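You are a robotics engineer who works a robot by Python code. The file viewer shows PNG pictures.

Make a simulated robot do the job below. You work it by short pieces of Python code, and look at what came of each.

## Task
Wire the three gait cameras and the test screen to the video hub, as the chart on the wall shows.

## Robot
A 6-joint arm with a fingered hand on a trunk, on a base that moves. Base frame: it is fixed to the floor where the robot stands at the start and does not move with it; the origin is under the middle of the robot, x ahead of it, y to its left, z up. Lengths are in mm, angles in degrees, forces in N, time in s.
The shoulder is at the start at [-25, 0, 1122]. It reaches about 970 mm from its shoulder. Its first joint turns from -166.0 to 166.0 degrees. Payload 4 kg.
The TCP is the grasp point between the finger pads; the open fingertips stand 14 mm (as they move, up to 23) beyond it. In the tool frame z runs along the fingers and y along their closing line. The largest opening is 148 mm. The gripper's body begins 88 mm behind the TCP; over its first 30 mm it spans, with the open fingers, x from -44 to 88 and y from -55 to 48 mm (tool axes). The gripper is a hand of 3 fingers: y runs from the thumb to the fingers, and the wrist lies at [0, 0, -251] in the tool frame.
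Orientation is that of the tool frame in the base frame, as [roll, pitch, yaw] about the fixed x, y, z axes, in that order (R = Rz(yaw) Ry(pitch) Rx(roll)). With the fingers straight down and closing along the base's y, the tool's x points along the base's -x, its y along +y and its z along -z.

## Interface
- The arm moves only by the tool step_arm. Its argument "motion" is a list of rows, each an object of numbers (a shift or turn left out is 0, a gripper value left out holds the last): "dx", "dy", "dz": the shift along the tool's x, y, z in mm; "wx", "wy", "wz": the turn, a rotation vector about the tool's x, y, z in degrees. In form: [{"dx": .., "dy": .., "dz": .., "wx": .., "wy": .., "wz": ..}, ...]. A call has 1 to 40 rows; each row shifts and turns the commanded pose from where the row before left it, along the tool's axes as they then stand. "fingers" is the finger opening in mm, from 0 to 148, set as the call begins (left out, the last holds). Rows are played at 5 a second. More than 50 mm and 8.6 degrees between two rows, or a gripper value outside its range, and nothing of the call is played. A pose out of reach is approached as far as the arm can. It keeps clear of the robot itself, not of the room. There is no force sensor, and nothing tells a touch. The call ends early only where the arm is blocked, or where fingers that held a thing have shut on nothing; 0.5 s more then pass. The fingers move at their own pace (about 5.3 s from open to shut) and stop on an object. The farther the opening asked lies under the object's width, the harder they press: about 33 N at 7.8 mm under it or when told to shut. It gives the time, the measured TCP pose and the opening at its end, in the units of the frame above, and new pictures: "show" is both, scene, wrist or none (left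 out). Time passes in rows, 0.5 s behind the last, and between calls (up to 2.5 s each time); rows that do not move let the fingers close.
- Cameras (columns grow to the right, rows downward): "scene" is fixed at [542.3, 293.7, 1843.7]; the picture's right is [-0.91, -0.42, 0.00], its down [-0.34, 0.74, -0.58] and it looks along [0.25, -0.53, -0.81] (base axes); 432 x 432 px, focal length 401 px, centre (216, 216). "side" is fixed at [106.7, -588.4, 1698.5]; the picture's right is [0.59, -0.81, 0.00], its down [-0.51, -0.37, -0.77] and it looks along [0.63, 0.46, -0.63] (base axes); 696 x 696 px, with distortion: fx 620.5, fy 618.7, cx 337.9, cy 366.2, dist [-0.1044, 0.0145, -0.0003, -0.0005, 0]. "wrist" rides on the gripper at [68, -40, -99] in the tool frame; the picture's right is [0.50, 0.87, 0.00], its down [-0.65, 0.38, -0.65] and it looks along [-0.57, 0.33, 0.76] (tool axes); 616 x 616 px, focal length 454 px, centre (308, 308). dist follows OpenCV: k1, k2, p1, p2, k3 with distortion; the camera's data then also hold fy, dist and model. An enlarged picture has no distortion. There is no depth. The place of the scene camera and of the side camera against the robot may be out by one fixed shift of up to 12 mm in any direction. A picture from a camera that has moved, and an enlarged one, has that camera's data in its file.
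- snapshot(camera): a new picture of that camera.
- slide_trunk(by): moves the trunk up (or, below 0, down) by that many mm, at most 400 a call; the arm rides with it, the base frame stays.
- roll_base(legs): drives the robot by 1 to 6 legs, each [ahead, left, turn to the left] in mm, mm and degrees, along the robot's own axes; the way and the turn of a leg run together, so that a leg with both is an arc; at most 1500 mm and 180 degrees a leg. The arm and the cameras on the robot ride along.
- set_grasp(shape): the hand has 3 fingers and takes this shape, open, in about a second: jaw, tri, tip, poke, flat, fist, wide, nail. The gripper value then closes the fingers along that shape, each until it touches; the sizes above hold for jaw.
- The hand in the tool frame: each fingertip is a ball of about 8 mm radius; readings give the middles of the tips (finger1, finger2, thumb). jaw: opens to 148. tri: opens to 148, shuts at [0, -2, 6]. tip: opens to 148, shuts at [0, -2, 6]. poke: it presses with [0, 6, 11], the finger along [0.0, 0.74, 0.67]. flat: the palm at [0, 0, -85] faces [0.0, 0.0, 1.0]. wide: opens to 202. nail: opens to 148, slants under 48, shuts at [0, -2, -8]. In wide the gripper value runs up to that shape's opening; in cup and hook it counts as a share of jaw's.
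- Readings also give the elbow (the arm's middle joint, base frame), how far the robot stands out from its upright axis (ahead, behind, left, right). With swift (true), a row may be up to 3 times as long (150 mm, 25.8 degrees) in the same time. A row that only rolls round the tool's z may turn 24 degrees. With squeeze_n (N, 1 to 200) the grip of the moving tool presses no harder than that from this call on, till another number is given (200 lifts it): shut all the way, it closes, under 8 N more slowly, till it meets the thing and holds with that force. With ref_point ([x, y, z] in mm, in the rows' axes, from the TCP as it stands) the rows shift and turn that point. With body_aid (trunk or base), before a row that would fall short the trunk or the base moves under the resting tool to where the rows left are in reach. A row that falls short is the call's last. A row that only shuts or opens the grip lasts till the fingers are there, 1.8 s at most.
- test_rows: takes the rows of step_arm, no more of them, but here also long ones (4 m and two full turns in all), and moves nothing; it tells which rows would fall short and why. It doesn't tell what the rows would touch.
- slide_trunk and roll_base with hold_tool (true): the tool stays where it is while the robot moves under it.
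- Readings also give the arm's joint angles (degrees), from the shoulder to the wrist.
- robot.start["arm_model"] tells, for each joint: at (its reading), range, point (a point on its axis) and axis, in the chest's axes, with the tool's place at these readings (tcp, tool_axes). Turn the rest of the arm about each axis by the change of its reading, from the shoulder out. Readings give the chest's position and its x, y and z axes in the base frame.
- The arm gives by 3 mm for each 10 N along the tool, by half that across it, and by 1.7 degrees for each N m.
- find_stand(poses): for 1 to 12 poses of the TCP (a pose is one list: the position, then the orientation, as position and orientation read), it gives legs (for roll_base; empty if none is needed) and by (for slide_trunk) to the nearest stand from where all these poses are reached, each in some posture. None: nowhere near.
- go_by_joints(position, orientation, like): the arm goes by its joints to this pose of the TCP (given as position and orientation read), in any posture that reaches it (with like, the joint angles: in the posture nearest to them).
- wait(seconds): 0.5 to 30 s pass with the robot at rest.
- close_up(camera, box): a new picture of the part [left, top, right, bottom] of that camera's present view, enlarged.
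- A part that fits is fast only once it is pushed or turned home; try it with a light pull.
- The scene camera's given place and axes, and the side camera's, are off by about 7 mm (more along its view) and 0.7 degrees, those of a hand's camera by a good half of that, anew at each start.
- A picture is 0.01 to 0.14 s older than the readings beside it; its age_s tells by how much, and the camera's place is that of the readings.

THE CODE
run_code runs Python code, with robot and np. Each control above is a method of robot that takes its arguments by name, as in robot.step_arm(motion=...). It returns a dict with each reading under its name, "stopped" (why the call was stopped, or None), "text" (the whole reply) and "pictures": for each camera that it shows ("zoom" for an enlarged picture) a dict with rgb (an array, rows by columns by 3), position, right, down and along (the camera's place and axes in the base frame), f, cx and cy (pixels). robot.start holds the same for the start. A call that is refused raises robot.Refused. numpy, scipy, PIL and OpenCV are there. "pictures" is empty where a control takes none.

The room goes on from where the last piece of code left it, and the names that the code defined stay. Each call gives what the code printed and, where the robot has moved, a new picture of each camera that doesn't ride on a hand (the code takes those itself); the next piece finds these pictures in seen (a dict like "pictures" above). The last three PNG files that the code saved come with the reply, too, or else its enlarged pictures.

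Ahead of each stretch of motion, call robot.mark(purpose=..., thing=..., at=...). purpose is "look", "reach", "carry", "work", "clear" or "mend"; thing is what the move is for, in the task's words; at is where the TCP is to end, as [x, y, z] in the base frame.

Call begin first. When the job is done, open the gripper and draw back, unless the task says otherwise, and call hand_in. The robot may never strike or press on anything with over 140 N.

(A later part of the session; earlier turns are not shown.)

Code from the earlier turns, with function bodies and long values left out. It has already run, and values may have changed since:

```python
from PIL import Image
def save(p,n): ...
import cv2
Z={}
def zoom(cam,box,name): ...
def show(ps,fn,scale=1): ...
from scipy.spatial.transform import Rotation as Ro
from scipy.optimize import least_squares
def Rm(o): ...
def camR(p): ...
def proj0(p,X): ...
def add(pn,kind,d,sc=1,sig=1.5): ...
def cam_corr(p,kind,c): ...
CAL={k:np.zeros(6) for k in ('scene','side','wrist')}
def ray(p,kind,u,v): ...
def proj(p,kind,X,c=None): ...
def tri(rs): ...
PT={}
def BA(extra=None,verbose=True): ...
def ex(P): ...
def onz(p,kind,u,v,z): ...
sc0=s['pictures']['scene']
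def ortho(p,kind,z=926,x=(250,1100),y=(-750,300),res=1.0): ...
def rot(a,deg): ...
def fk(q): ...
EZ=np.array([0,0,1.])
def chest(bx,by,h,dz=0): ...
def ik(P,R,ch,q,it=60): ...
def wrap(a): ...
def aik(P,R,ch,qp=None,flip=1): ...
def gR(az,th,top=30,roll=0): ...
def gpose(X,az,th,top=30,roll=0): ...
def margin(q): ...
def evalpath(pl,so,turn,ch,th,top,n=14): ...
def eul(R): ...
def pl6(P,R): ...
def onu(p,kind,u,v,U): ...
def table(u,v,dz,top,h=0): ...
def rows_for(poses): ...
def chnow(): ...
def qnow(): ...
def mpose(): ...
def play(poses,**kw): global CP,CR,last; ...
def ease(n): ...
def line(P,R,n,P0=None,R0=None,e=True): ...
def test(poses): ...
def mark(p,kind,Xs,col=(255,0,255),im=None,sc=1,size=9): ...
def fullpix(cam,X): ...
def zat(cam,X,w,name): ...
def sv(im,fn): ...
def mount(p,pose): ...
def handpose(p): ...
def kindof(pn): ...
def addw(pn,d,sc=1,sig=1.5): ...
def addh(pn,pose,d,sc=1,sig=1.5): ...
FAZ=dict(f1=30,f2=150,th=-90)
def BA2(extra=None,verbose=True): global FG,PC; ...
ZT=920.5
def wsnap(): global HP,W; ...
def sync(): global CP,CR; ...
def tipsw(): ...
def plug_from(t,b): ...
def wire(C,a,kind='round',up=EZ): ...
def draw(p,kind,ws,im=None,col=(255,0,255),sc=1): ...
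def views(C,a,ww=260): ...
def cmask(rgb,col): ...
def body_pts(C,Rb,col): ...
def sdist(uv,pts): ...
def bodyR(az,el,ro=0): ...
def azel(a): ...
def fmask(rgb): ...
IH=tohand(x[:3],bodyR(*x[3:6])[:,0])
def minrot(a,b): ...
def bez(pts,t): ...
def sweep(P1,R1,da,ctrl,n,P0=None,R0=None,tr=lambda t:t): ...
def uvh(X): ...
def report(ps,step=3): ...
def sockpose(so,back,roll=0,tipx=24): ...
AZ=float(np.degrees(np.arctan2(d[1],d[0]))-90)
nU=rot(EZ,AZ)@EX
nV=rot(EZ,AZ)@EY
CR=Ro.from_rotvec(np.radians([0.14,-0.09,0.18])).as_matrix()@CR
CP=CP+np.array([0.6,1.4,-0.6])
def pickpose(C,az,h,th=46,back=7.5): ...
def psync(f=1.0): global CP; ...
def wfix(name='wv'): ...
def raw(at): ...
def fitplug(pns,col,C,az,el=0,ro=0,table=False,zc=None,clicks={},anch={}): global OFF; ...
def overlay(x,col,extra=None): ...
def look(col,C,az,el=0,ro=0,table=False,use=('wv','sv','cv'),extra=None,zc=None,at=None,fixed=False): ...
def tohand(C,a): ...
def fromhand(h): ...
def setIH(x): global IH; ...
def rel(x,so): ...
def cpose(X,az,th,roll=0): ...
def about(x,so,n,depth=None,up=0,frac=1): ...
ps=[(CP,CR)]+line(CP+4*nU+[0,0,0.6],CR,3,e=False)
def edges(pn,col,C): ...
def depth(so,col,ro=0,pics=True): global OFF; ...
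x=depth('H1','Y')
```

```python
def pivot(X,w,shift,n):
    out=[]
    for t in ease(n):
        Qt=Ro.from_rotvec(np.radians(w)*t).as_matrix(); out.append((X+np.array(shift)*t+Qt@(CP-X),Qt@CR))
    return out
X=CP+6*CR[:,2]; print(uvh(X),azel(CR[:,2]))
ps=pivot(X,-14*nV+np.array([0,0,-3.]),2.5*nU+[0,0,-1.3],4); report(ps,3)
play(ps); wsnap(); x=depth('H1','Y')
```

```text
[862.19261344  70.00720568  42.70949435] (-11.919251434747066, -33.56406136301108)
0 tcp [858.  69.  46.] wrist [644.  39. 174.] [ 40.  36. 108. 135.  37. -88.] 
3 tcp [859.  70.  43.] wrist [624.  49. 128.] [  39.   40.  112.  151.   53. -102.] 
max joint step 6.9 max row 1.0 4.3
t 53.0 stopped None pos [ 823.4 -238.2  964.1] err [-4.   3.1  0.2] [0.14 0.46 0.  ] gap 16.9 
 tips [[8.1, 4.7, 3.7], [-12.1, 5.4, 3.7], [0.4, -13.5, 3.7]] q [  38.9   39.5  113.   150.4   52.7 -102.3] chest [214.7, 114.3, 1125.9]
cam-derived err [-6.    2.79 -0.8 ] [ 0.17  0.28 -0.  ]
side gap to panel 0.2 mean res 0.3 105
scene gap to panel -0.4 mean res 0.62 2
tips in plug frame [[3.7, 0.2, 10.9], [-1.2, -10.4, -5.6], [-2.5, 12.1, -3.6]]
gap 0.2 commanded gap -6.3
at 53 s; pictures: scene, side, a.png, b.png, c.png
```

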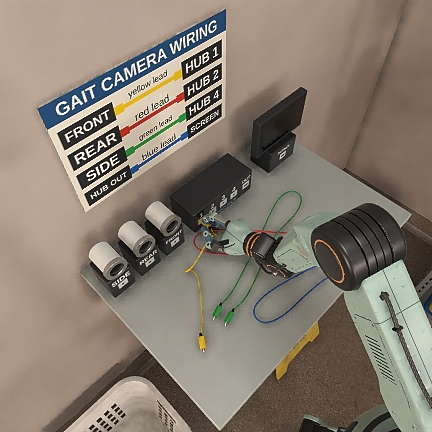

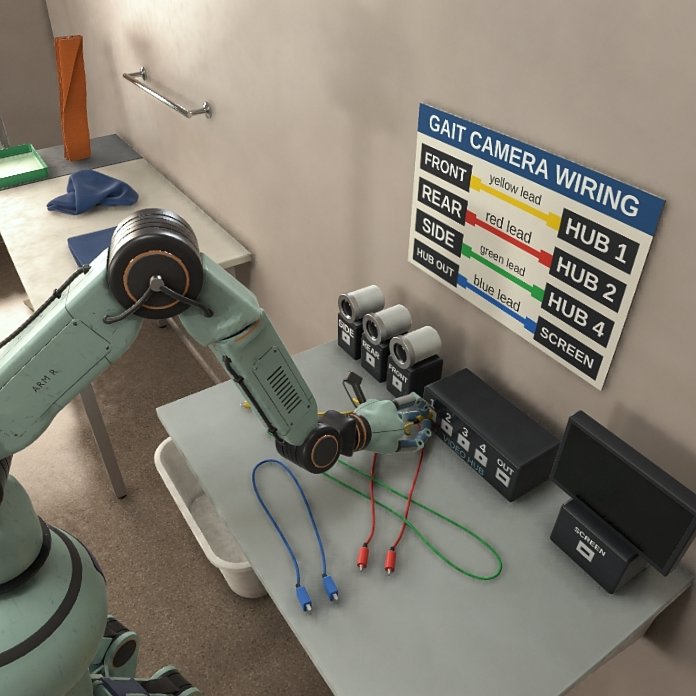

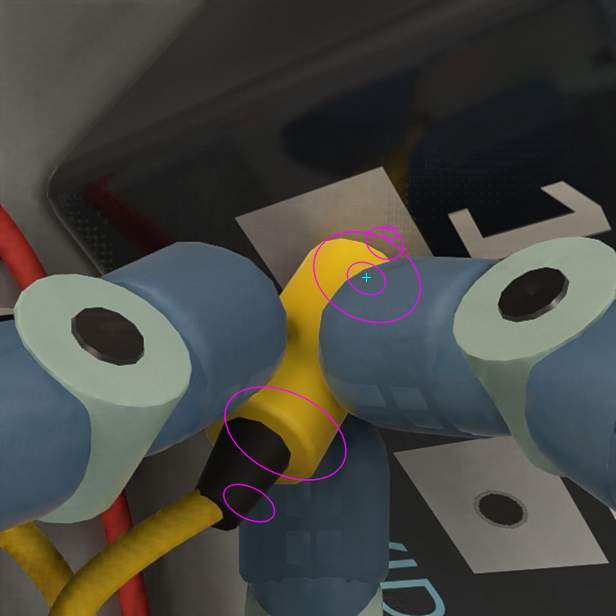

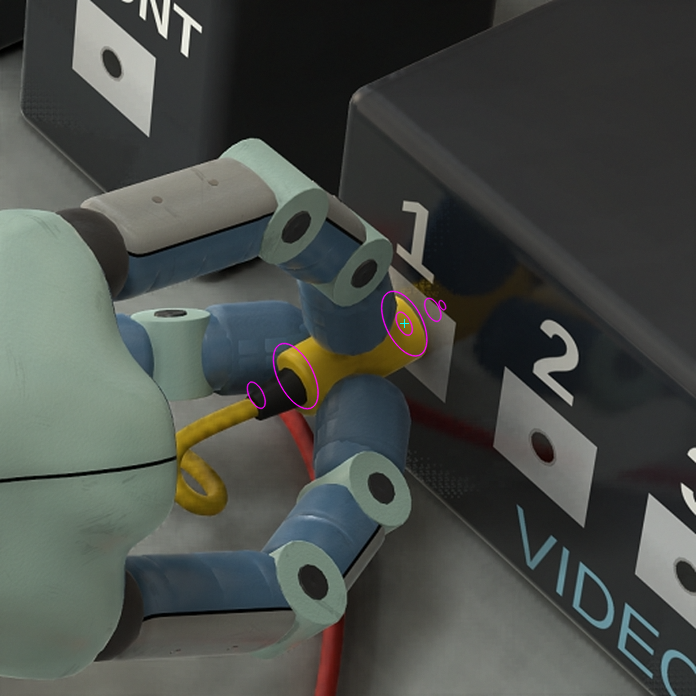

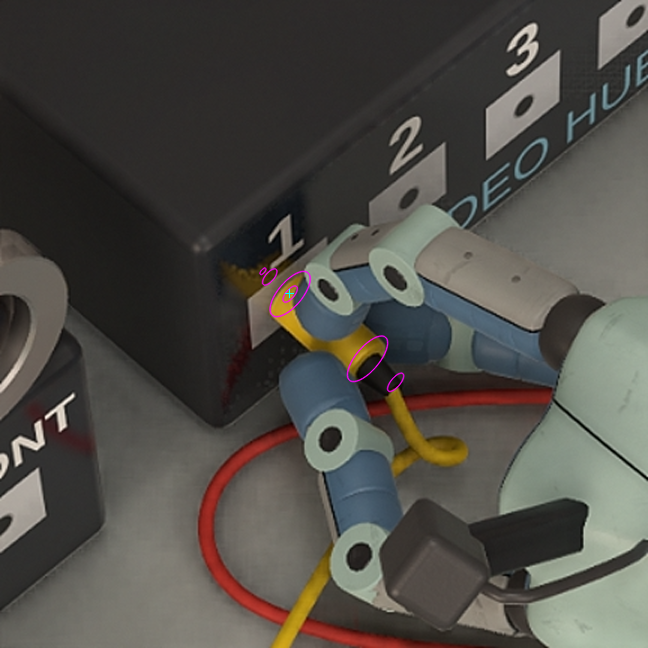

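```python
play(line(CP+2.5*nU+[0,0,0.9],CR,2)); wsnap(); x=depth('H1','Y'); sA=Z['sv']
```

```text
t 53.9 stopped None pos [ 823.9 -238.3  964.5] err [-5.8  3.9 -0.3] [ 0.29  0.45 -0.03] gap 16.9 
 tips [[7.4, 5.4, 3.0], [-12.1, 5.4, 3.7], [0.4, -13.5, 3.7]] q [  38.8   39.4  112.9  150.4   52.4 -102.2] chest [214.4, 114.3, 1125.9]
cam-derived err [-7.08  3.24 -0.97] [ 0.28  0.5  -0.18]
side gap to panel -0.0 mean res 0.26 110
scene gap to panel -0.4 mean res 0.81 3
tips in plug frame [[5.4, -0.8, 11.7], [1.1, -10.4, -4.7], [-0.2, 12.1, -2.7]]
gap -0.0 commanded gap -8.8
at 54 s; pictures: scene, side, a.png, b.png, c.png
```

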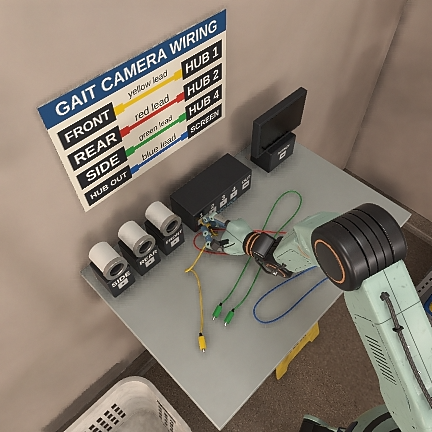

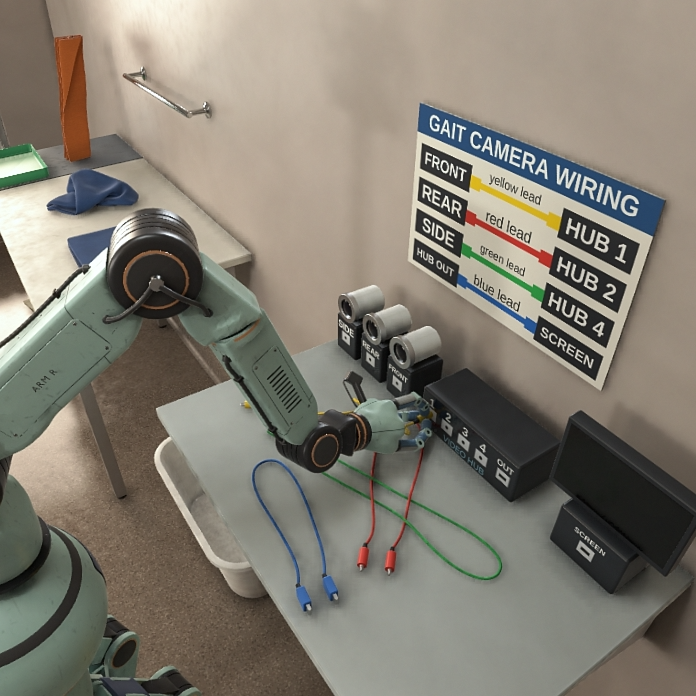

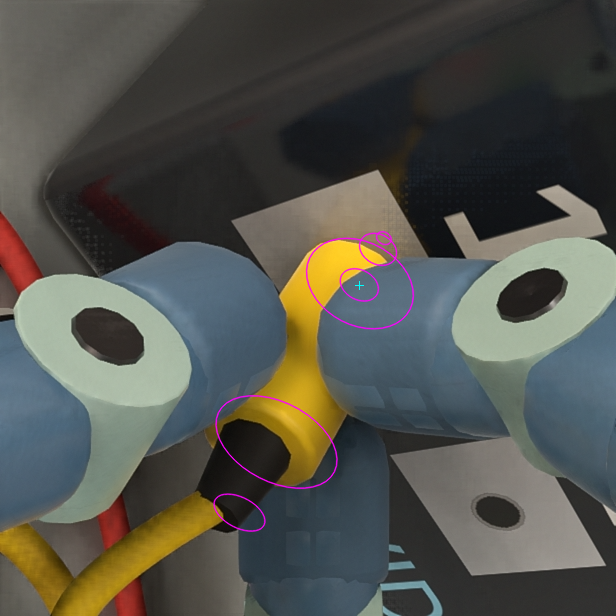

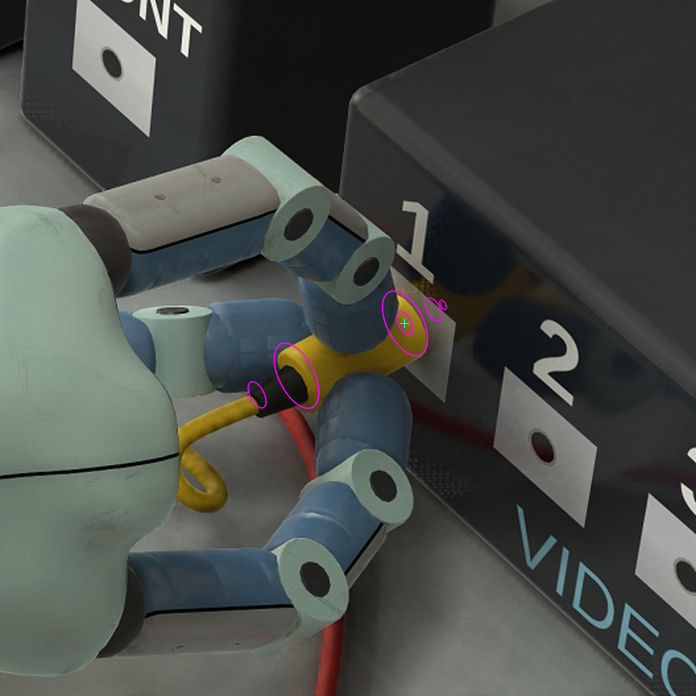

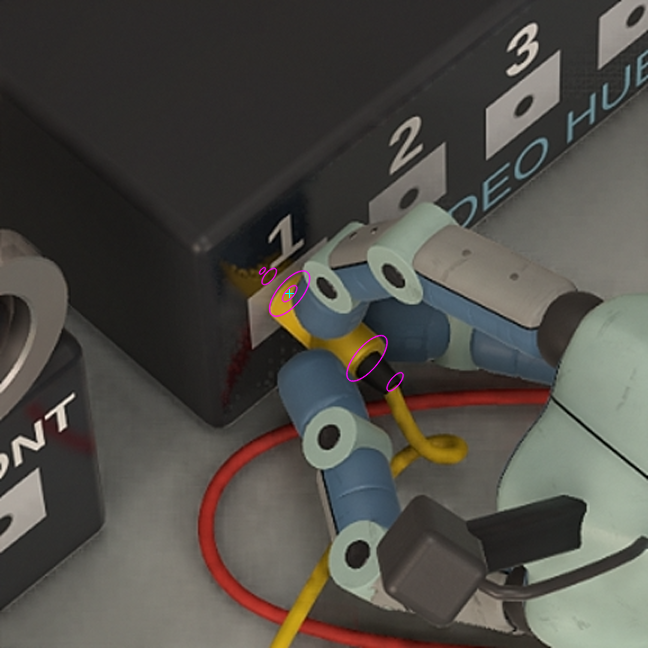

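```python
play(line(CP-8.2*nU,CR,3)); wsnap(); x=depth('H1','Y'); show([sA,Z['sv']],'b.png')
```

```text
t 55.0 stopped None pos [ 823.  -237.9  964.6] err [ 0.9  1.4 -0.2] [ 0.12  0.31 -0.16] gap 16.8 
 tips [[7.8, 4.8, 4.0], [-11.5, 7.2, 5.6], [0.4, -13.5, 3.7]] q [  38.9   39.2  113.5  150.6   53.  -102.6] chest [216.6, 113.9, 1126.5]
cam-derived err [-0.4   0.97 -1.11] [ 0.23  0.3  -0.07]
side gap to panel -0.2 mean res 0.28 115
scene gap to panel -1.0 mean res 1.19 3
tips in plug frame [[-2.1, 0.0, 11.4], [-5.0, -11.5, -4.1], [-8.6, 12.1, -2.7]]
gap -0.2 commanded gap -0.6
at 55 s; pictures: scene, side, a.png, c.png, b.png
```

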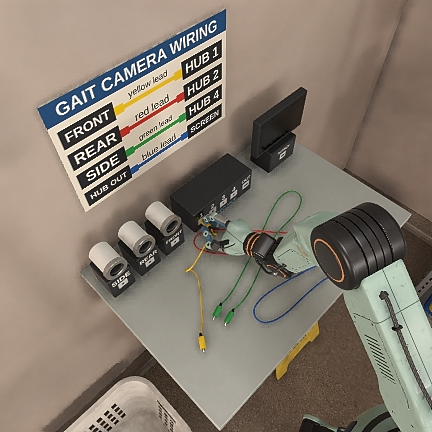

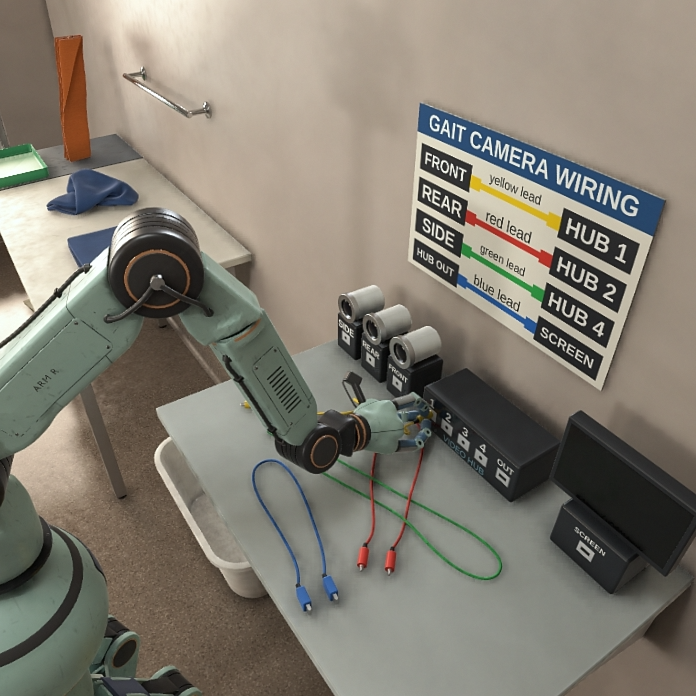

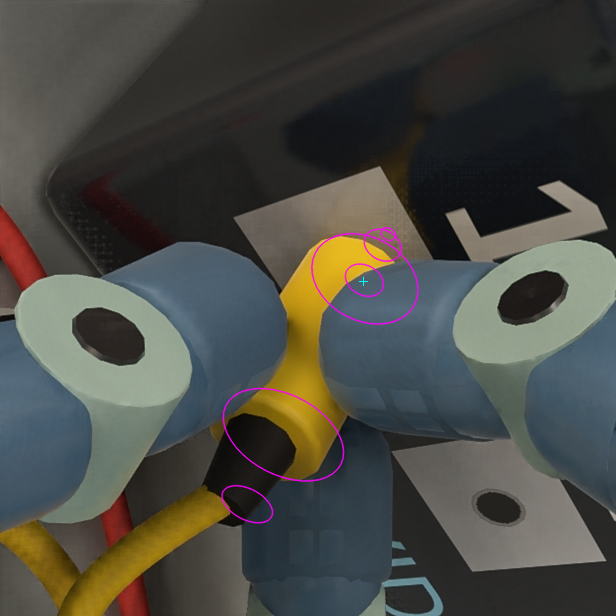

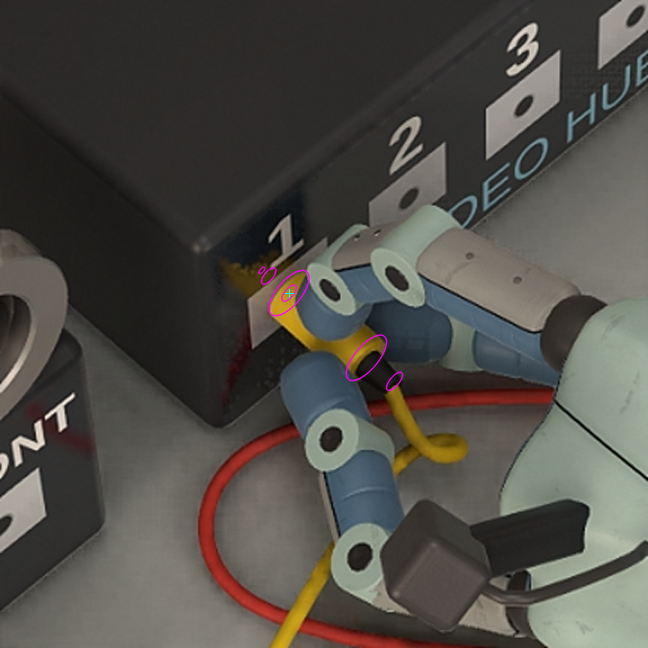

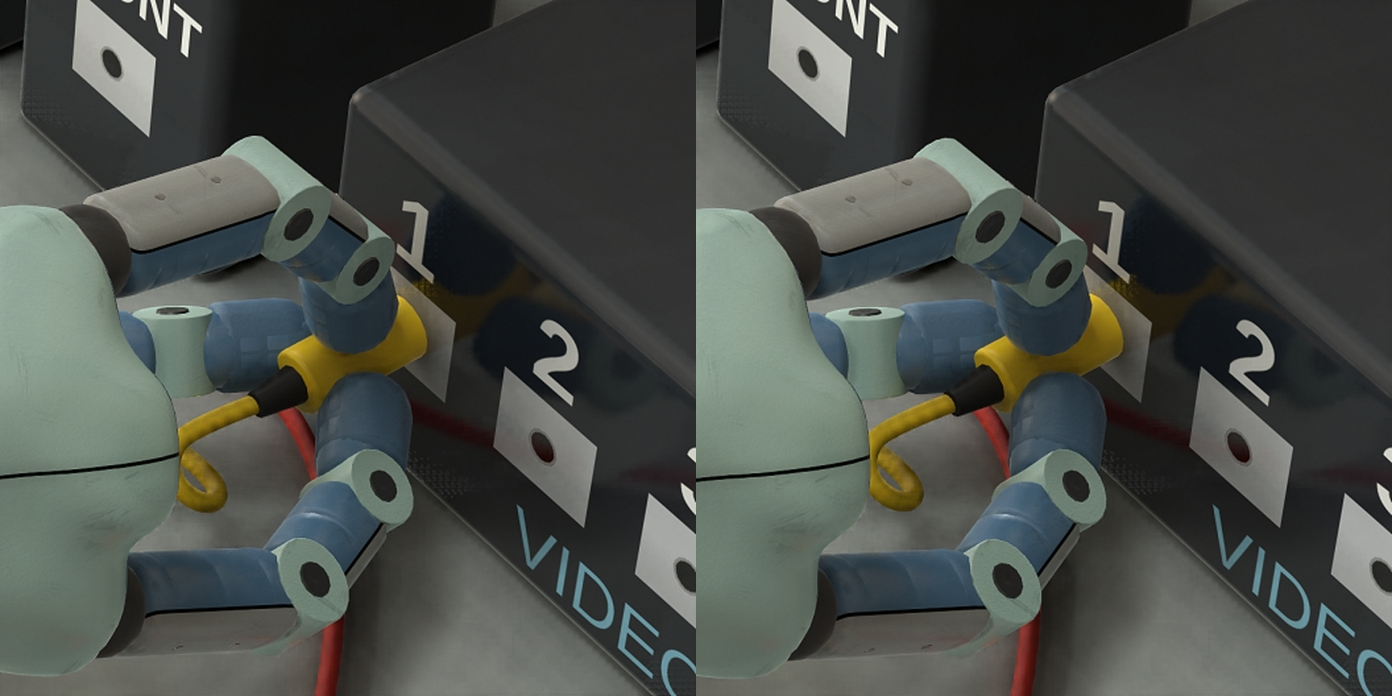

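```python
C=onz(sc0,'scene',203,344,ZT+7); zat('scene',C,60,'cv'); x=fitplug(('cv',),'Y',C,125,table=True); OFF={}
sv(draw(Z['cv'],'scene',wire(x[:3],bodyR(*x[3:6])[:,0]),sc=1.5),'a.png')
C=x[:3].copy(); az=x[3]
P,R=pickpose(C,az,24); print(aik(P,R,chnow()))
for th in (46,55,70):
    for ro in (0,10,20,-20): print(th,ro,aik(*gpose(PT['FRONT']-25*nU,AZ,th,30,ro),chnow()).round(0))
```

```text
fit [703.93  45.89 927.5  126.2    0.07  -0.  ] sd [ 0.3  0.3  0.1  0.2  0.3 15. ] off [-0. -0.] [('scene', 231, 237)]
[ 21.24403903  44.89097264  77.8640993   25.01815889  91.68143479 -97.1901176 ]
46 0 [ 25.  29. 108. 155.  11. -96.]
46 10 [ 28.  30. 108. 125.  18. -61.]
46 20 [ 32.  31. 107. 113.  27. -46.]
46 -20 [  17.   30.  108. -127.   19.  179.]
55 0 [  25.   30.  114.  170.   26. -110.]
55 10 [ 28.  31. 113. 152.  29. -88.]
55 20 [ 31.  32. 113. 139.  35. -70.]
55 -20 [  18.   31.  114. -154.   30. -155.]
70 0 [  24.   35.  119.  175.   52. -115.]
70 10 [  27.   36.  119.  168.   53. -102.]
70 20 [ 29.  37. 119. 162.  55. -89.]
70 -20 [  20.   36.  119. -171.   54. -141.]
at 55 s; pictures: a.png
```

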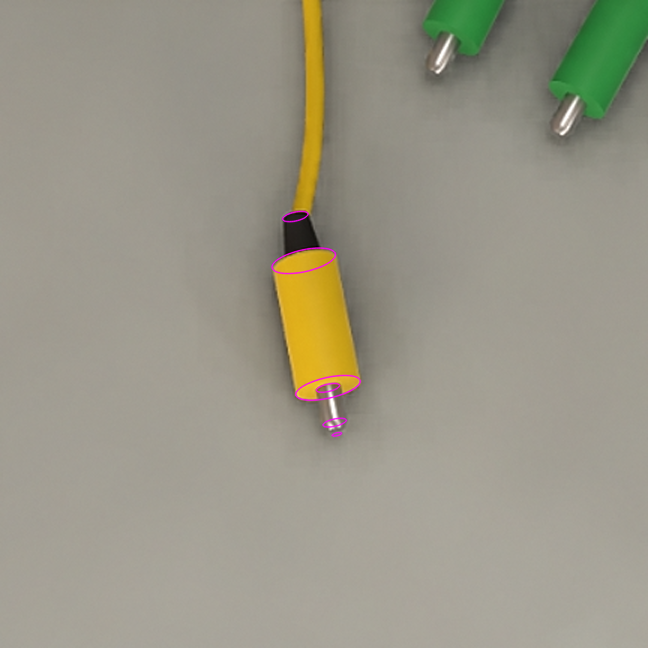

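```python
def leave(thing,op=24,back=12,up=26):
    P1=CP-back*nU+[0,0,up]
    robot.mark(purpose='clear',thing=thing,at=[float(v) for v in P1])
    play([(CP,CR)]*2+line(P1,CR,3),fingers=op)
def nrows(R0,R1,da,minn=8):
    res=np.degrees(Ro.from_matrix(rot(EZ,-da)@R1@R0.T).magnitude()); return max(minn,int(np.ceil(1.27*np.hypot(abs(da)+0.3*res,res)/8.3)))
leave('yellow lead plug in HUB 1')
robot.mark(purpose='reach',thing='yellow lead, second plug',at=[float(v) for v in pickpose(C,az,4)[0]])
da=az-azel(CR[:,2])[0]
ps=sweep(P,R,da,[CP-50*nU+[0,0,25],P+[0,0,50]],nrows(CR,R,da)); report(ps,5)
if test(ps):
    play(ps,fingers=21); wsnap(); xx=depth('H1','Y'); h1=Z['sv']; x=look('Y',C,az,table=True,fixed=True); show([Z['sv'],h1],'b.png')
```

```text
t 56.9 stopped None pos [ 811.  -234.4  989.3] err [ 0.1  0.6 -1.5] [ 0.12  0.31 -0.16] gap 21.9 
 tips [[16.5, 9.2, 5.2], [-15.8, 8.5, 5.5], [0.5, -19.0, 6.2]] q [  39.7   34.9  116.6  149.3   52.2 -101.5] chest [216.5, 114.0, 1126.5]
0 tcp [838.  70.  72.] wrist [605.  35. 159.] [ 42.  35. 116. 143.  53. -99.] 
5 tcp [801.  93.  81.] wrist [612. -34. 186.] [ 49.  35. 109. 103.  60. -84.] 
10 tcp [739. 163.  82.] wrist [660. -39. 210.] [ 48.  37.  99.  70.  74. -79.] 
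15 tcp [678. 244.  69.] wrist [731.  50. 219.] [ 36.  39.  91.  48.  84. -84.] 
20 tcp [649. 286.  46.] wrist [782. 155. 214.] [ 25.  43.  82.  32.  90. -92.] 
23 tcp [646. 291.  34.] wrist [798. 192. 209.] [ 21.  45.  78.  25.  92. -97.] 
max joint step 8.3 max row 21.9 7.5
every row is in reach
fingertips at the last pose, as now bent (base frame): [[697.0, 55.0, 963.0], [721.0, 49.0, 943.0], [695.0, 30.0, 943.0]]
t 62.2 stopped None pos [706.4  41.8 952.6] err [-1.   0.7 -2.2] [-0.09  0.19 -0.02] gap 20.9 
 tips [[16.0, 9.1, 6.3], [-15.8, 8.5, 5.5], [0.5, -18.0, 6.3]] q [ 21.   45.1  77.6  25.   91.8 -96.8] chest [216.5, 113.9, 1126.5]
cam-derived err [ 0.    0.64 -2.17] [ 0.1   0.16 -0.05]
side gap to panel -0.2 mean res 0.22 280
tips in plug frame [[-230.7, 230.4, 3.0], [-205.6, 232.5, -16.5], [-223.5, 207.0, -16.4]]
gap -0.2 commanded gap 221.8
fit [703.93  45.41 927.49 125.99  -0.02   0.  ] sd [ 0.3  0.3  0.1  0.4  0.3 15. ] off [-1.1  0.7 -0.   0.   0.   0. ] [('wrist', 80, 90), ('side', 75, 78), ('scene', 0, 0)]
tips in plug frame [[11.8, -0.1, 36.2], [-8.1, -15.6, 16.7], [-7.0, 15.5, 16.8]]
at 62 s; pictures: scene, side, a.png, c.png, b.png
```

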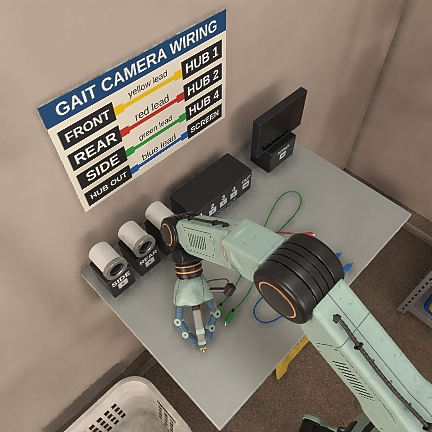

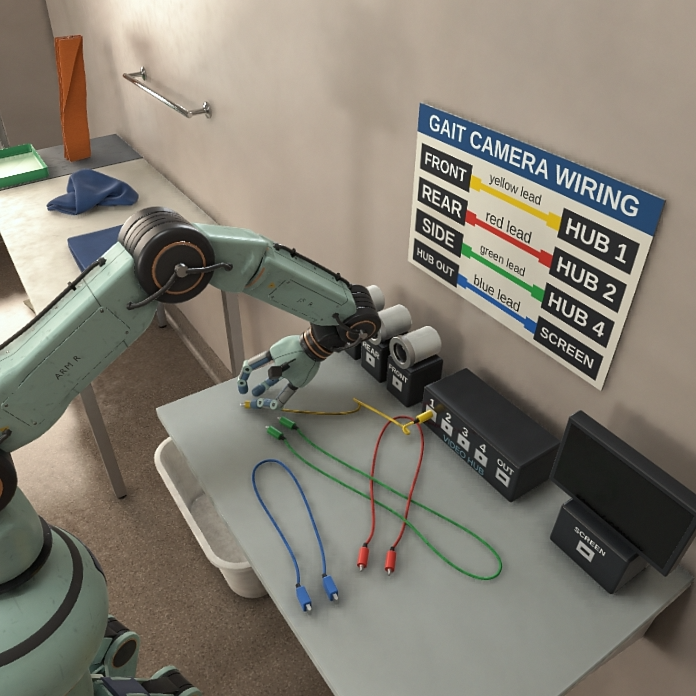

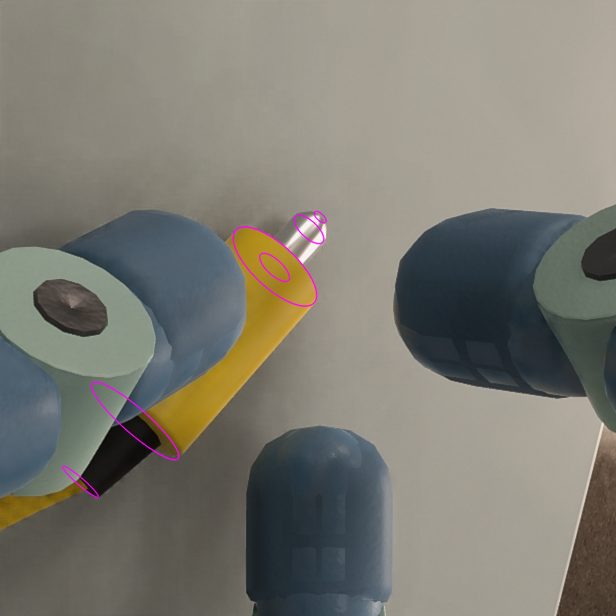

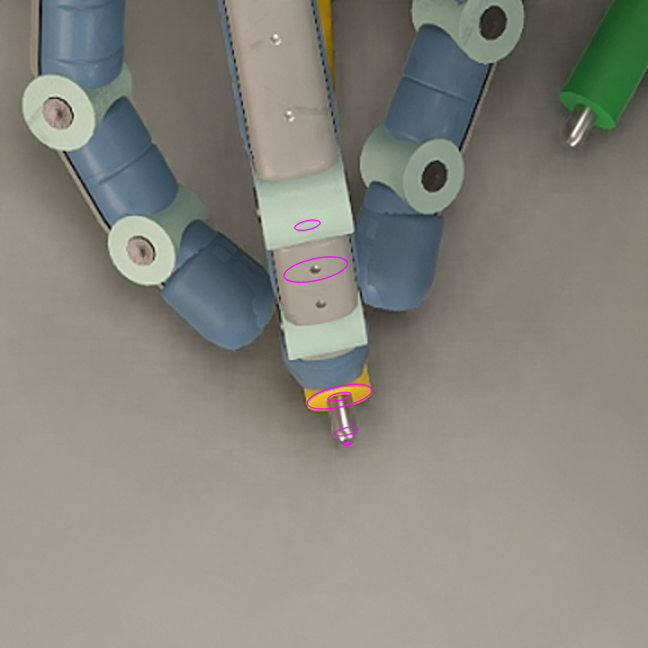

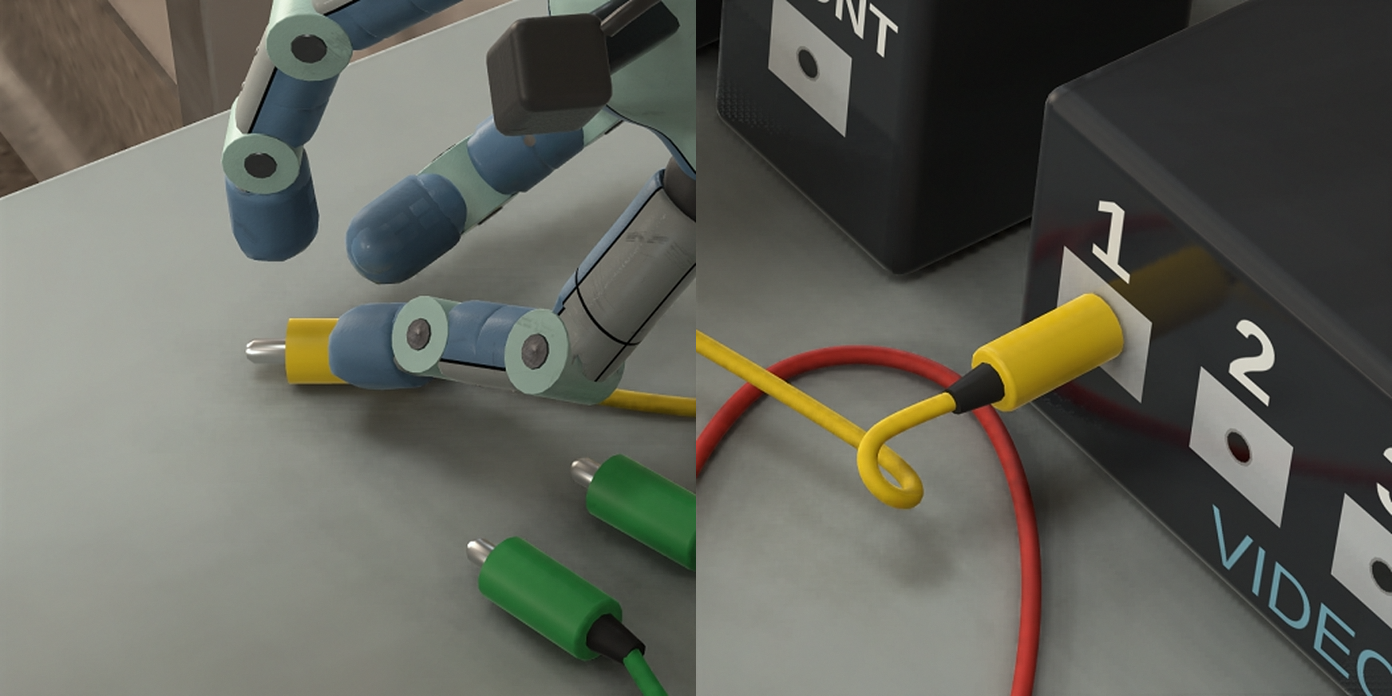

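```python
def est_hand(C):
    p=Z['wv']; o,Rc=cam_corr(p,'wrist',CAL['wrist']); d=C-o; ppm=p['f']/(d@Rc[:,2]); d/=np.linalg.norm(d)
    Pw=handpose(p)[0]-Rc[:,:2]@(OFF['wv']/ppm); Pm=(handpose(p)[0]+mpose()[0]+CP)/3
    return Pw+d*((Pm-Pw)@d)
def caps(P,R,r,campos):
    g=FG[4]+(FG[2]-FG[4])*(r-14.8)/10.2; out={}
    for f in FAZ:
        Rf=R@rot(EZ,FAZ[f]); gg=g[4:] if f=='th' else g[:4]; sg=np.sign((campos-P)@Rf[:,1])
        out[f+'P']=P+Rf@[gg[0],sg*9.1,gg[1]]; out[f+'D']=P+Rf@[gg[2],sg*8.2,gg[3]]
    return out
def hand_clicks(ck,r):
    def res(d):
        o=[]
        for pn,(sc,dd) in ck.items():
            c=caps(CP+d,CR,r,Z[pn]['position'])
            for n,uv in dd.items(): o.append(proj(Z[pn],kindof(pn),c[n])[0]*sc-uv)
        return np.concatenate(o)
    so=least_squares(res,np.zeros(3)); return so.x.round(2),so.fun.round(0)
print(hand_clicks({'sv':(1,dict(f1D=(260,165),thD=(419,333),thP=(534,351),f1P=(308,48))),'cv':(1.5,dict(f2P=(56,113),f2D=(140,251),thD=(434,176),thP=(493,20)))},18.4))
print('est',(est_hand(x[:3])-CP).round(2))
def pick(x,col,back=8.5,h=3.8,lift=20,so=None,thing=None):
    global CP
    C=x[:3].copy(); az=x[3]; CP=est_hand(C)
    P,R=pickpose(C,az,h,back=back)
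    play(line(P,R,4)); w1=wfix('w1')
    play([(CP+[0,0,-0.7],CR)]*2,fingers=11,squeeze_n=5); w2=wfix('w2_')
    robot.mark(purpose='carry',thing=thing,at=[float(v) for v in PT[so]-38*nU+[0,0,12]])
    play(line(CP+[0,0,lift],CR,3)); wsnap()
    x=look(col,C+[0,0,lift-5],az,fixed=True); setIH(x)
    show([w1,w2,np.array(Image.open('a.png'))],'a.png',0.8); return x
x=pick(x,'Y',so='FRONT',thing='yellow lead plug to FRONT camera')
```

```text
(array([-0.19,  2.64, -1.18]), array([-0.,  0., -1.,  0.,  2., -2.,  1.,  0.,  1.,  0.,  1.,  0.,  0.,  0., -1.,  1.]))
est [-0.78  1.26 -1.04]
t 63.4 stopped None pos [708.   38.7 938.2] err [ 0.  -1.1  3.6] [-0.04  0.39  0.19] gap 21.3 
 tips [[16.0, 9.1, 6.3], [-13.9, 10.3, 5.6], [0.3, -14.7, 3.7]] q [ 21.2  47.   76.9  24.9  91.  -97.3] chest [212.9, 113.6, 1126.1]
t 64.3 stopped None pos [707.3  38.  937.4] err [-0.7 -1.8  3.5] [-0.09  0.51  0.15] gap 17.4 
 tips [[8.8, 5.2, 2.6], [-11.8, 9.7, 5.1], [-0.7, -11.4, 3.9]] q [ 21.3  47.1  76.8  24.9  90.9 -97.4] chest [212.9, 113.5, 1125.9]
t 65.3 stopped None pos [708.1  39.8 954. ] err [ 0.1 -0.   0.1] [-0.01  0.18  0.03] gap 15.5 
 tips [[10.2, 6.0, 3.4], [-12.9, 8.8, 5.8], [0.2, -14.4, 4.4]] q [ 21.2  45.2  77.   25.   92.2 -96.7] chest [215.5, 112.3, 1125.8]
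cam-derived err [-0.48 -0.83  0.64] [-0.07  0.1   0.18]
fit [704.7   46.58 943.28 126.39  -2.23  -0.  ] sd [ 0.2  0.2  0.4  0.8  0.9 15. ] off [-0.7 -0.3  0.1 -0.1  0.1  0.1] [('wrist', 56, 59), ('side', 68, 75), ('scene', 71, 74)]
tips in plug frame [[2.6, 1.2, 16.9], [-8.1, -12.7, 1.4], [-9.1, 13.9, 2.1]]
IH [-2.8 -0.1 12.7] [0.58  0.327 0.746]
at 65 s; pictures: scene, side, b.png, c.png, a.png
```

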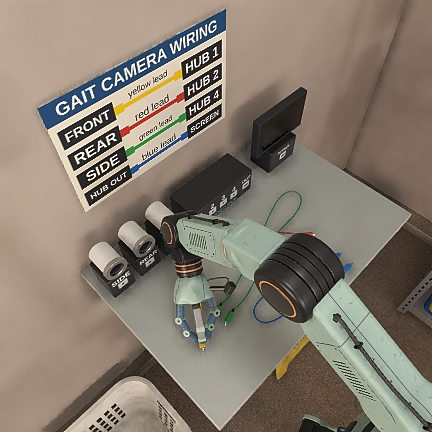

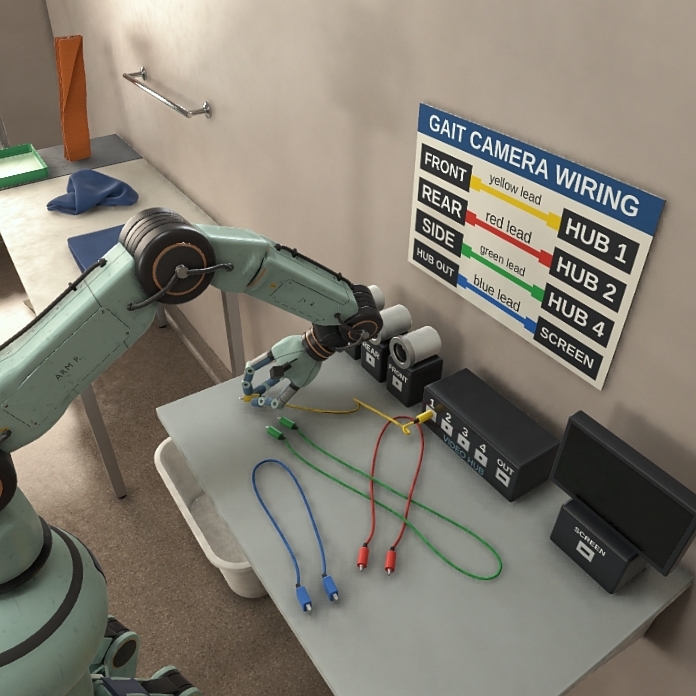

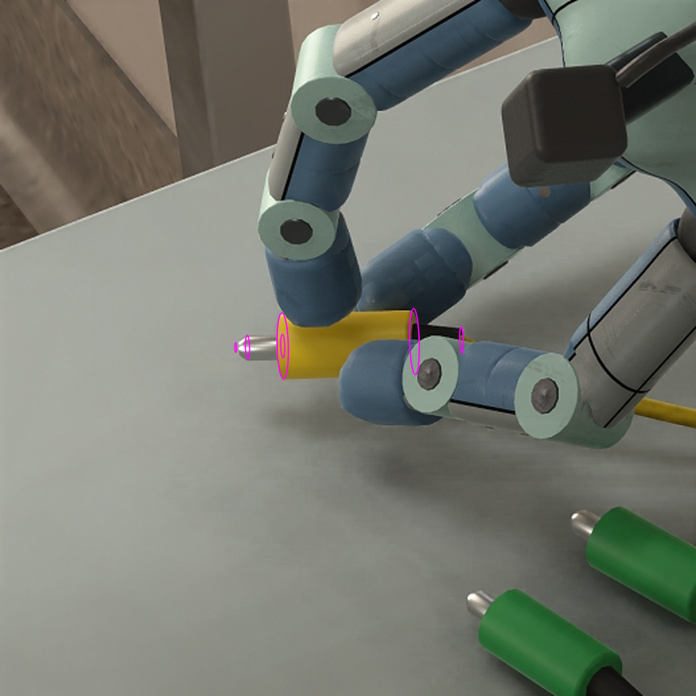

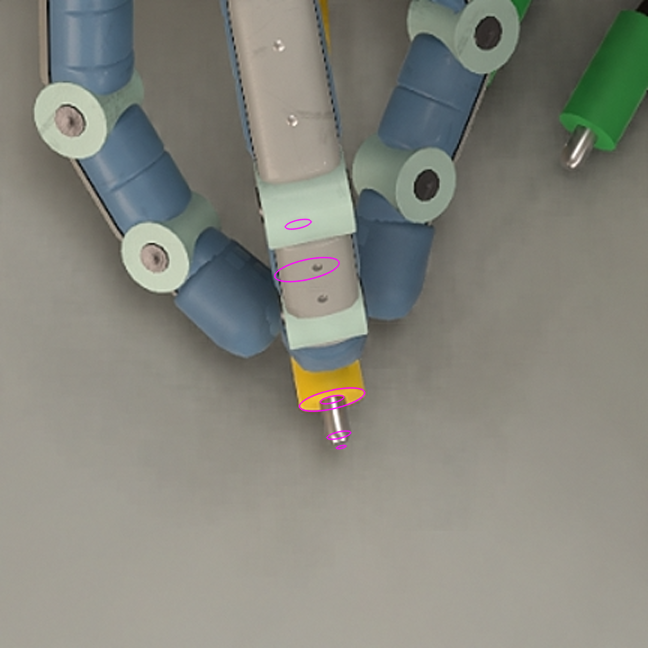

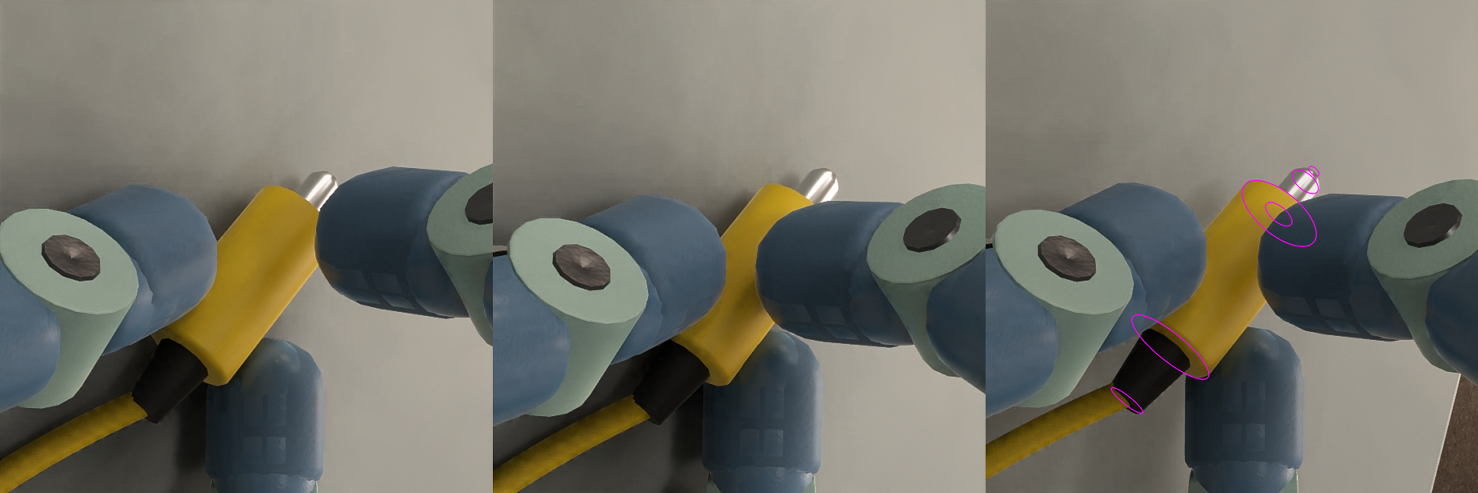

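```python
wa=wfix('wa')
play(line(CP+[0,0,2],CR,2),squeeze_n=11); wb=wfix('wb'); wsnap()
C2,a2=fromhand(IH); x=look('Y',C2,*azel(a2),fixed=True)
show([wa,wb,np.array(Image.open('a.png'))],'a.png',0.9)
```

```text
t 66.0 stopped None pos [707.6  40.1 957.6] err [-0.4  0.3  1.7] [-0.07  0.29  0.19] gap 14.5 
 tips [[7.8, 4.2, 2.8], [-12.4, 8.6, 6.8], [0.7, -13.4, 4.6]] q [ 21.2  45.1  77.   25.   92.4 -96.7] chest [215.5, 112.3, 1125.8]
cam-derived err [1.37 1.13 1.24] [-0.01  0.26  0.09]
fit [704.71  47.05 945.92 128.    -1.45  -0.  ] sd [ 0.2  0.2  0.4  0.7  0.9 15. ] off [ 1.4  1.3  0.1 -0.   0.1  0.1] [('wrist', 46, 54), ('side', 69, 78), ('scene', 80, 85)]
tips in plug frame [[0.1, 1.8, 14.4], [-7.8, -11.8, 0.4], [-8.3, 13.9, 2.2]]
at 66 s; pictures: scene, side, b.png, c.png, a.png
```

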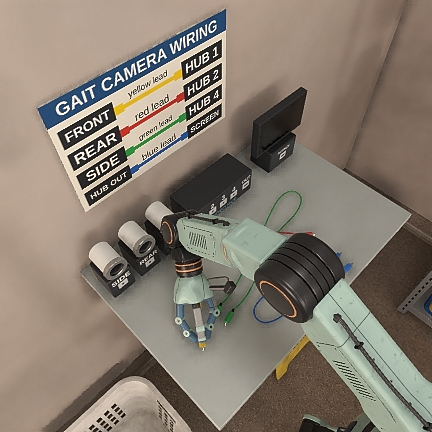

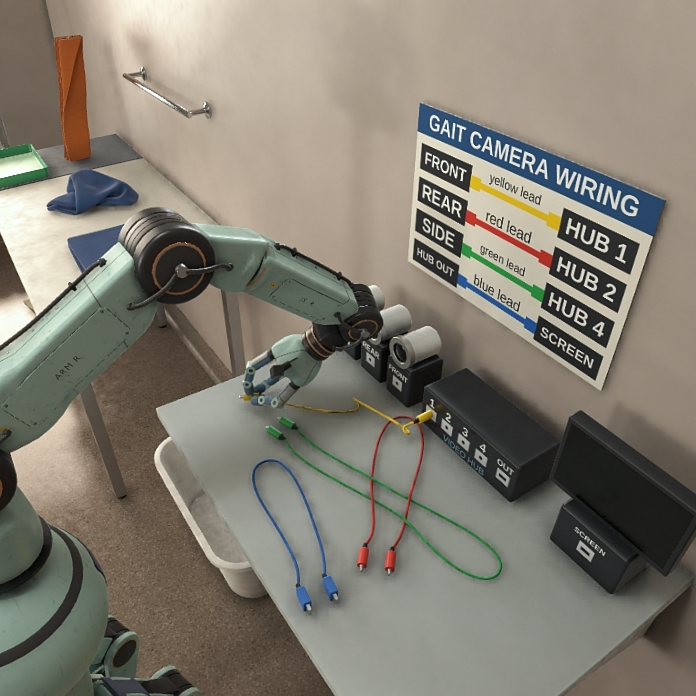

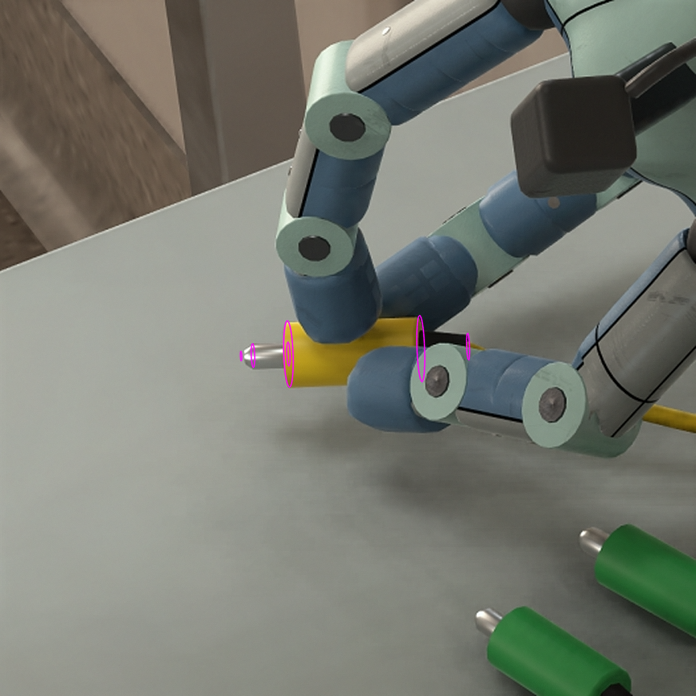

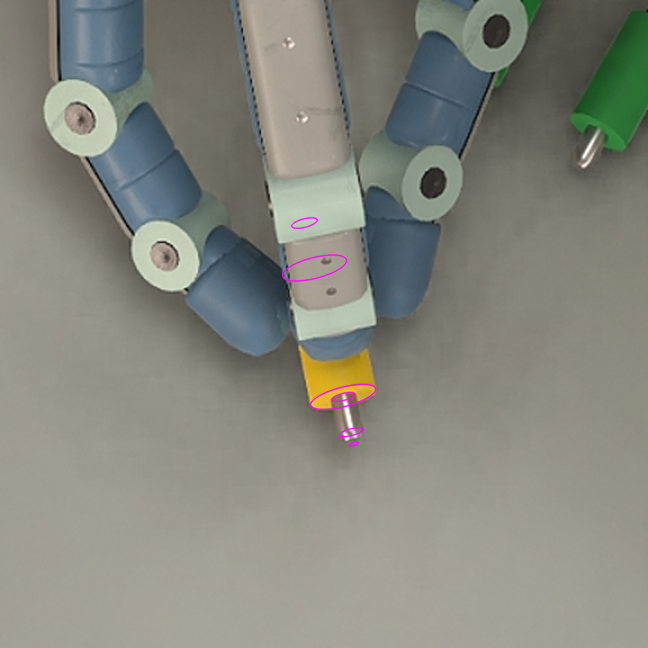

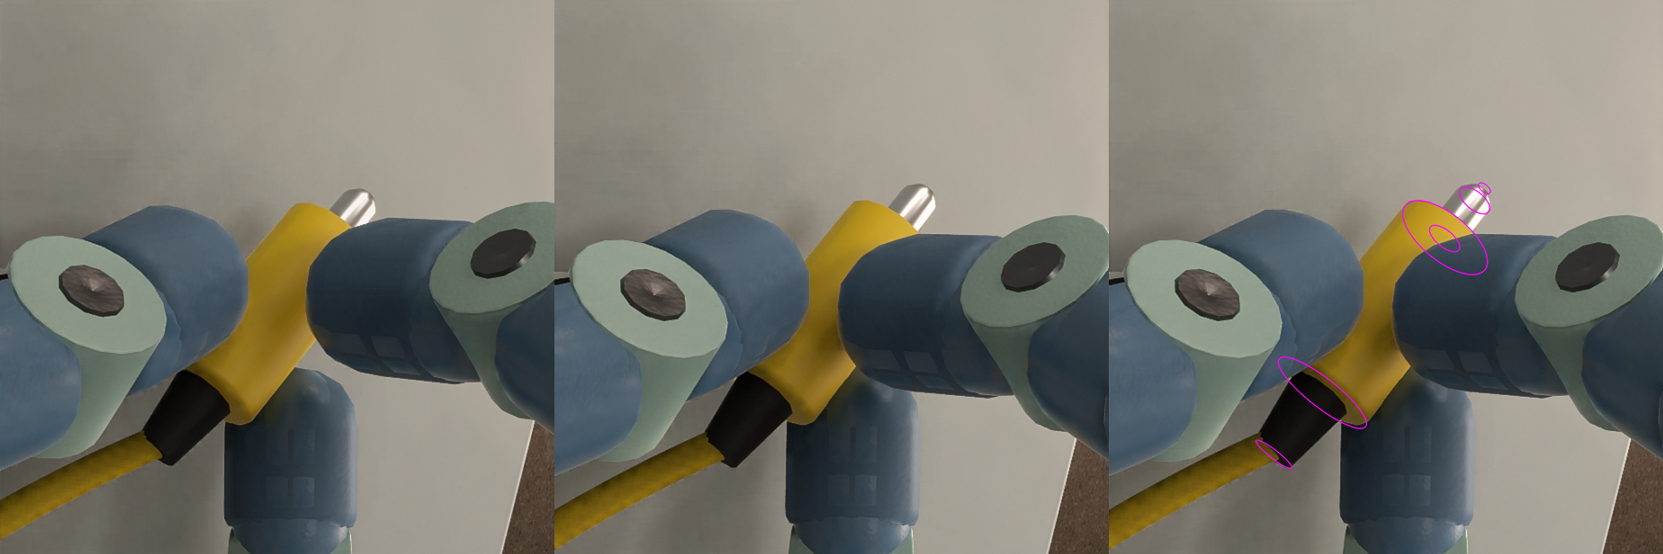

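```python
C2,a2=fromhand(IH); x=look('Y',x[:3],x[3],x[4],fixed=True); setIH(x)
def clear(ps):
    # smallest distance of simple hand/wrist spheres to the devices
    boxes=[((876,v-33,0),(965,v+33,142)) for v in (PT['SIDE']@nV,PT['REAR']@nV,PT['FRONT']@nV)]+[((876,-134,0),(990,100,86)),((876,-335,0),(960,-210,86)),((896,-375,85),(925,-165,213)),((1007,-900,-900),(1100,900,900))]
    S=[((0,0,-251),55),((0,0,-200),45),((0,0,-160),42),((0,0,-105),60),((72,-42,-104),22)]+[(tuple(rot(EZ,a)@[r,0,z]),10) for a in (30,150,-90) for r,z in ((50,-41),(36,-10))]
    best=[]
    for i,(P,R) in enumerate(ps):
        for c,r in S:
            X=uvh(P+R@np.array(c,float))
            best.append((round(min(np.linalg.norm(X-np.clip(X,lo,hi)) for lo,hi in boxes)-r),i,tuple(int(k) for k in c)))
    best.sort(); big=[b for b in best if b[2][2]<-100]; print('clearance',best[0],'body',big[0]); return best[0][0]
P,R,az=sockpose('FRONT',4,roll=10); da=(AZ-az)%360-360
ps=sweep(P,R,da,[CP+70*nU+[0,0,45],P-25*nU+120*nV+[0,0,15]],27,tr=lambda t:1-(1-t)**1.25); report(ps,5); clear(ps)
if test(ps) and clear(ps)>8:
    play(ps); wsnap(); C2,a2=fromhand(IH); x=look('Y',C2,*azel(a2),extra=[PT['FRONT']],at=C2+10*nU,fixed=True); rel(x,'FRONT')
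```

```text
fit [704.74  47.09 945.87 128.15  -1.23  -0.  ] sd [ 0.2  0.2  0.4  0.7  0.9 15. ] off [ 1.4  1.2  0.1 -0.   0.1  0.1] [('wrist', 48, 57), ('side', 70, 78), ('scene', 81, 86)]
tips in plug frame [[0.1, 1.9, 14.4], [-7.8, -11.7, 0.5], [-8.2, 13.9, 2.3]]
IH [-2.4  0.5 12.6] [0.607 0.307 0.734]
0 tcp [652. 290.  38.] wrist [796. 182. 212.] [ 22.  44.  78.  27.  91. -95.] 
5 tcp [686. 289.  54.] wrist [769. 128. 227.] [ 28.  40.  85.  40.  82. -80.] 
10 tcp [735. 282.  64.] wrist [714. 101. 237.] [ 31.  33.  97.  59.  64. -65.] 
15 tcp [785. 260.  64.] wrist [666. 120. 235.] [ 30.  28. 108.  83.  42. -57.] 
20 tcp [821. 219.  58.] wrist [651. 148. 228.] [ 27.  27. 112. 113.  25. -61.] 
25 tcp [839. 174.  51.] wrist [655. 148. 220.] [ 27.  28. 111. 137.  18. -72.] 
26 tcp [840. 167.  50.] wrist [656. 144. 219.] [ 27.  28. 111. 138.  18. -72.] 
max joint step 6.2 max row 11.1 7.5
clearance (9, 26, (31, 17, -10)) body (51, 0, (0, 0, -251))
every row is in reach
fingertips at the last pose, as now bent (base frame): [[853.0, -148.0, 975.0], [841.0, -156.0, 960.0], [849.0, -133.0, 965.0]]
clearance (9, 26, (31, 17, -10)) body (51, 0, (0, 0, -251))
t 71.8 stopped None pos [ 844.  -144.5  970.2] err [-0.5 -0.7 -0.5] [-0.04  0.17 -0.07] gap 13.2 
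 tips [[7.0, 4.8, 3.0], [-13.1, 8.5, 5.8], [0.7, -13.4, 4.6]] q [ 27.3  28.1 111.  137.   17.9 -71.3] chest [215.5, 112.2, 1125.8]
cam-derived err [-0.5  -0.96  0.18] [-0.14  0.27  0.07]
fit [ 851.   -146.87  960.85  -21.7    -2.64   -0.  ] sd [ 1.   0.6  1.   0.6  1.1 15. ] off [ 0.3 -0.2 -0.   0.   0.   0. ] [('wrist', 45, 52), ('side', 42, 51), ('scene', 0, 0)]
tips in plug frame [[0.1, -1.1, 13.9], [-8.0, -11.6, -1.9], [-7.9, 13.6, 4.1]]
tip rel socket (u,v,h) [-4.8  -0.74 -0.97] daz -0.8 el -2.6
at 72 s; pictures: scene, side, a.png, b.png, c.png
```

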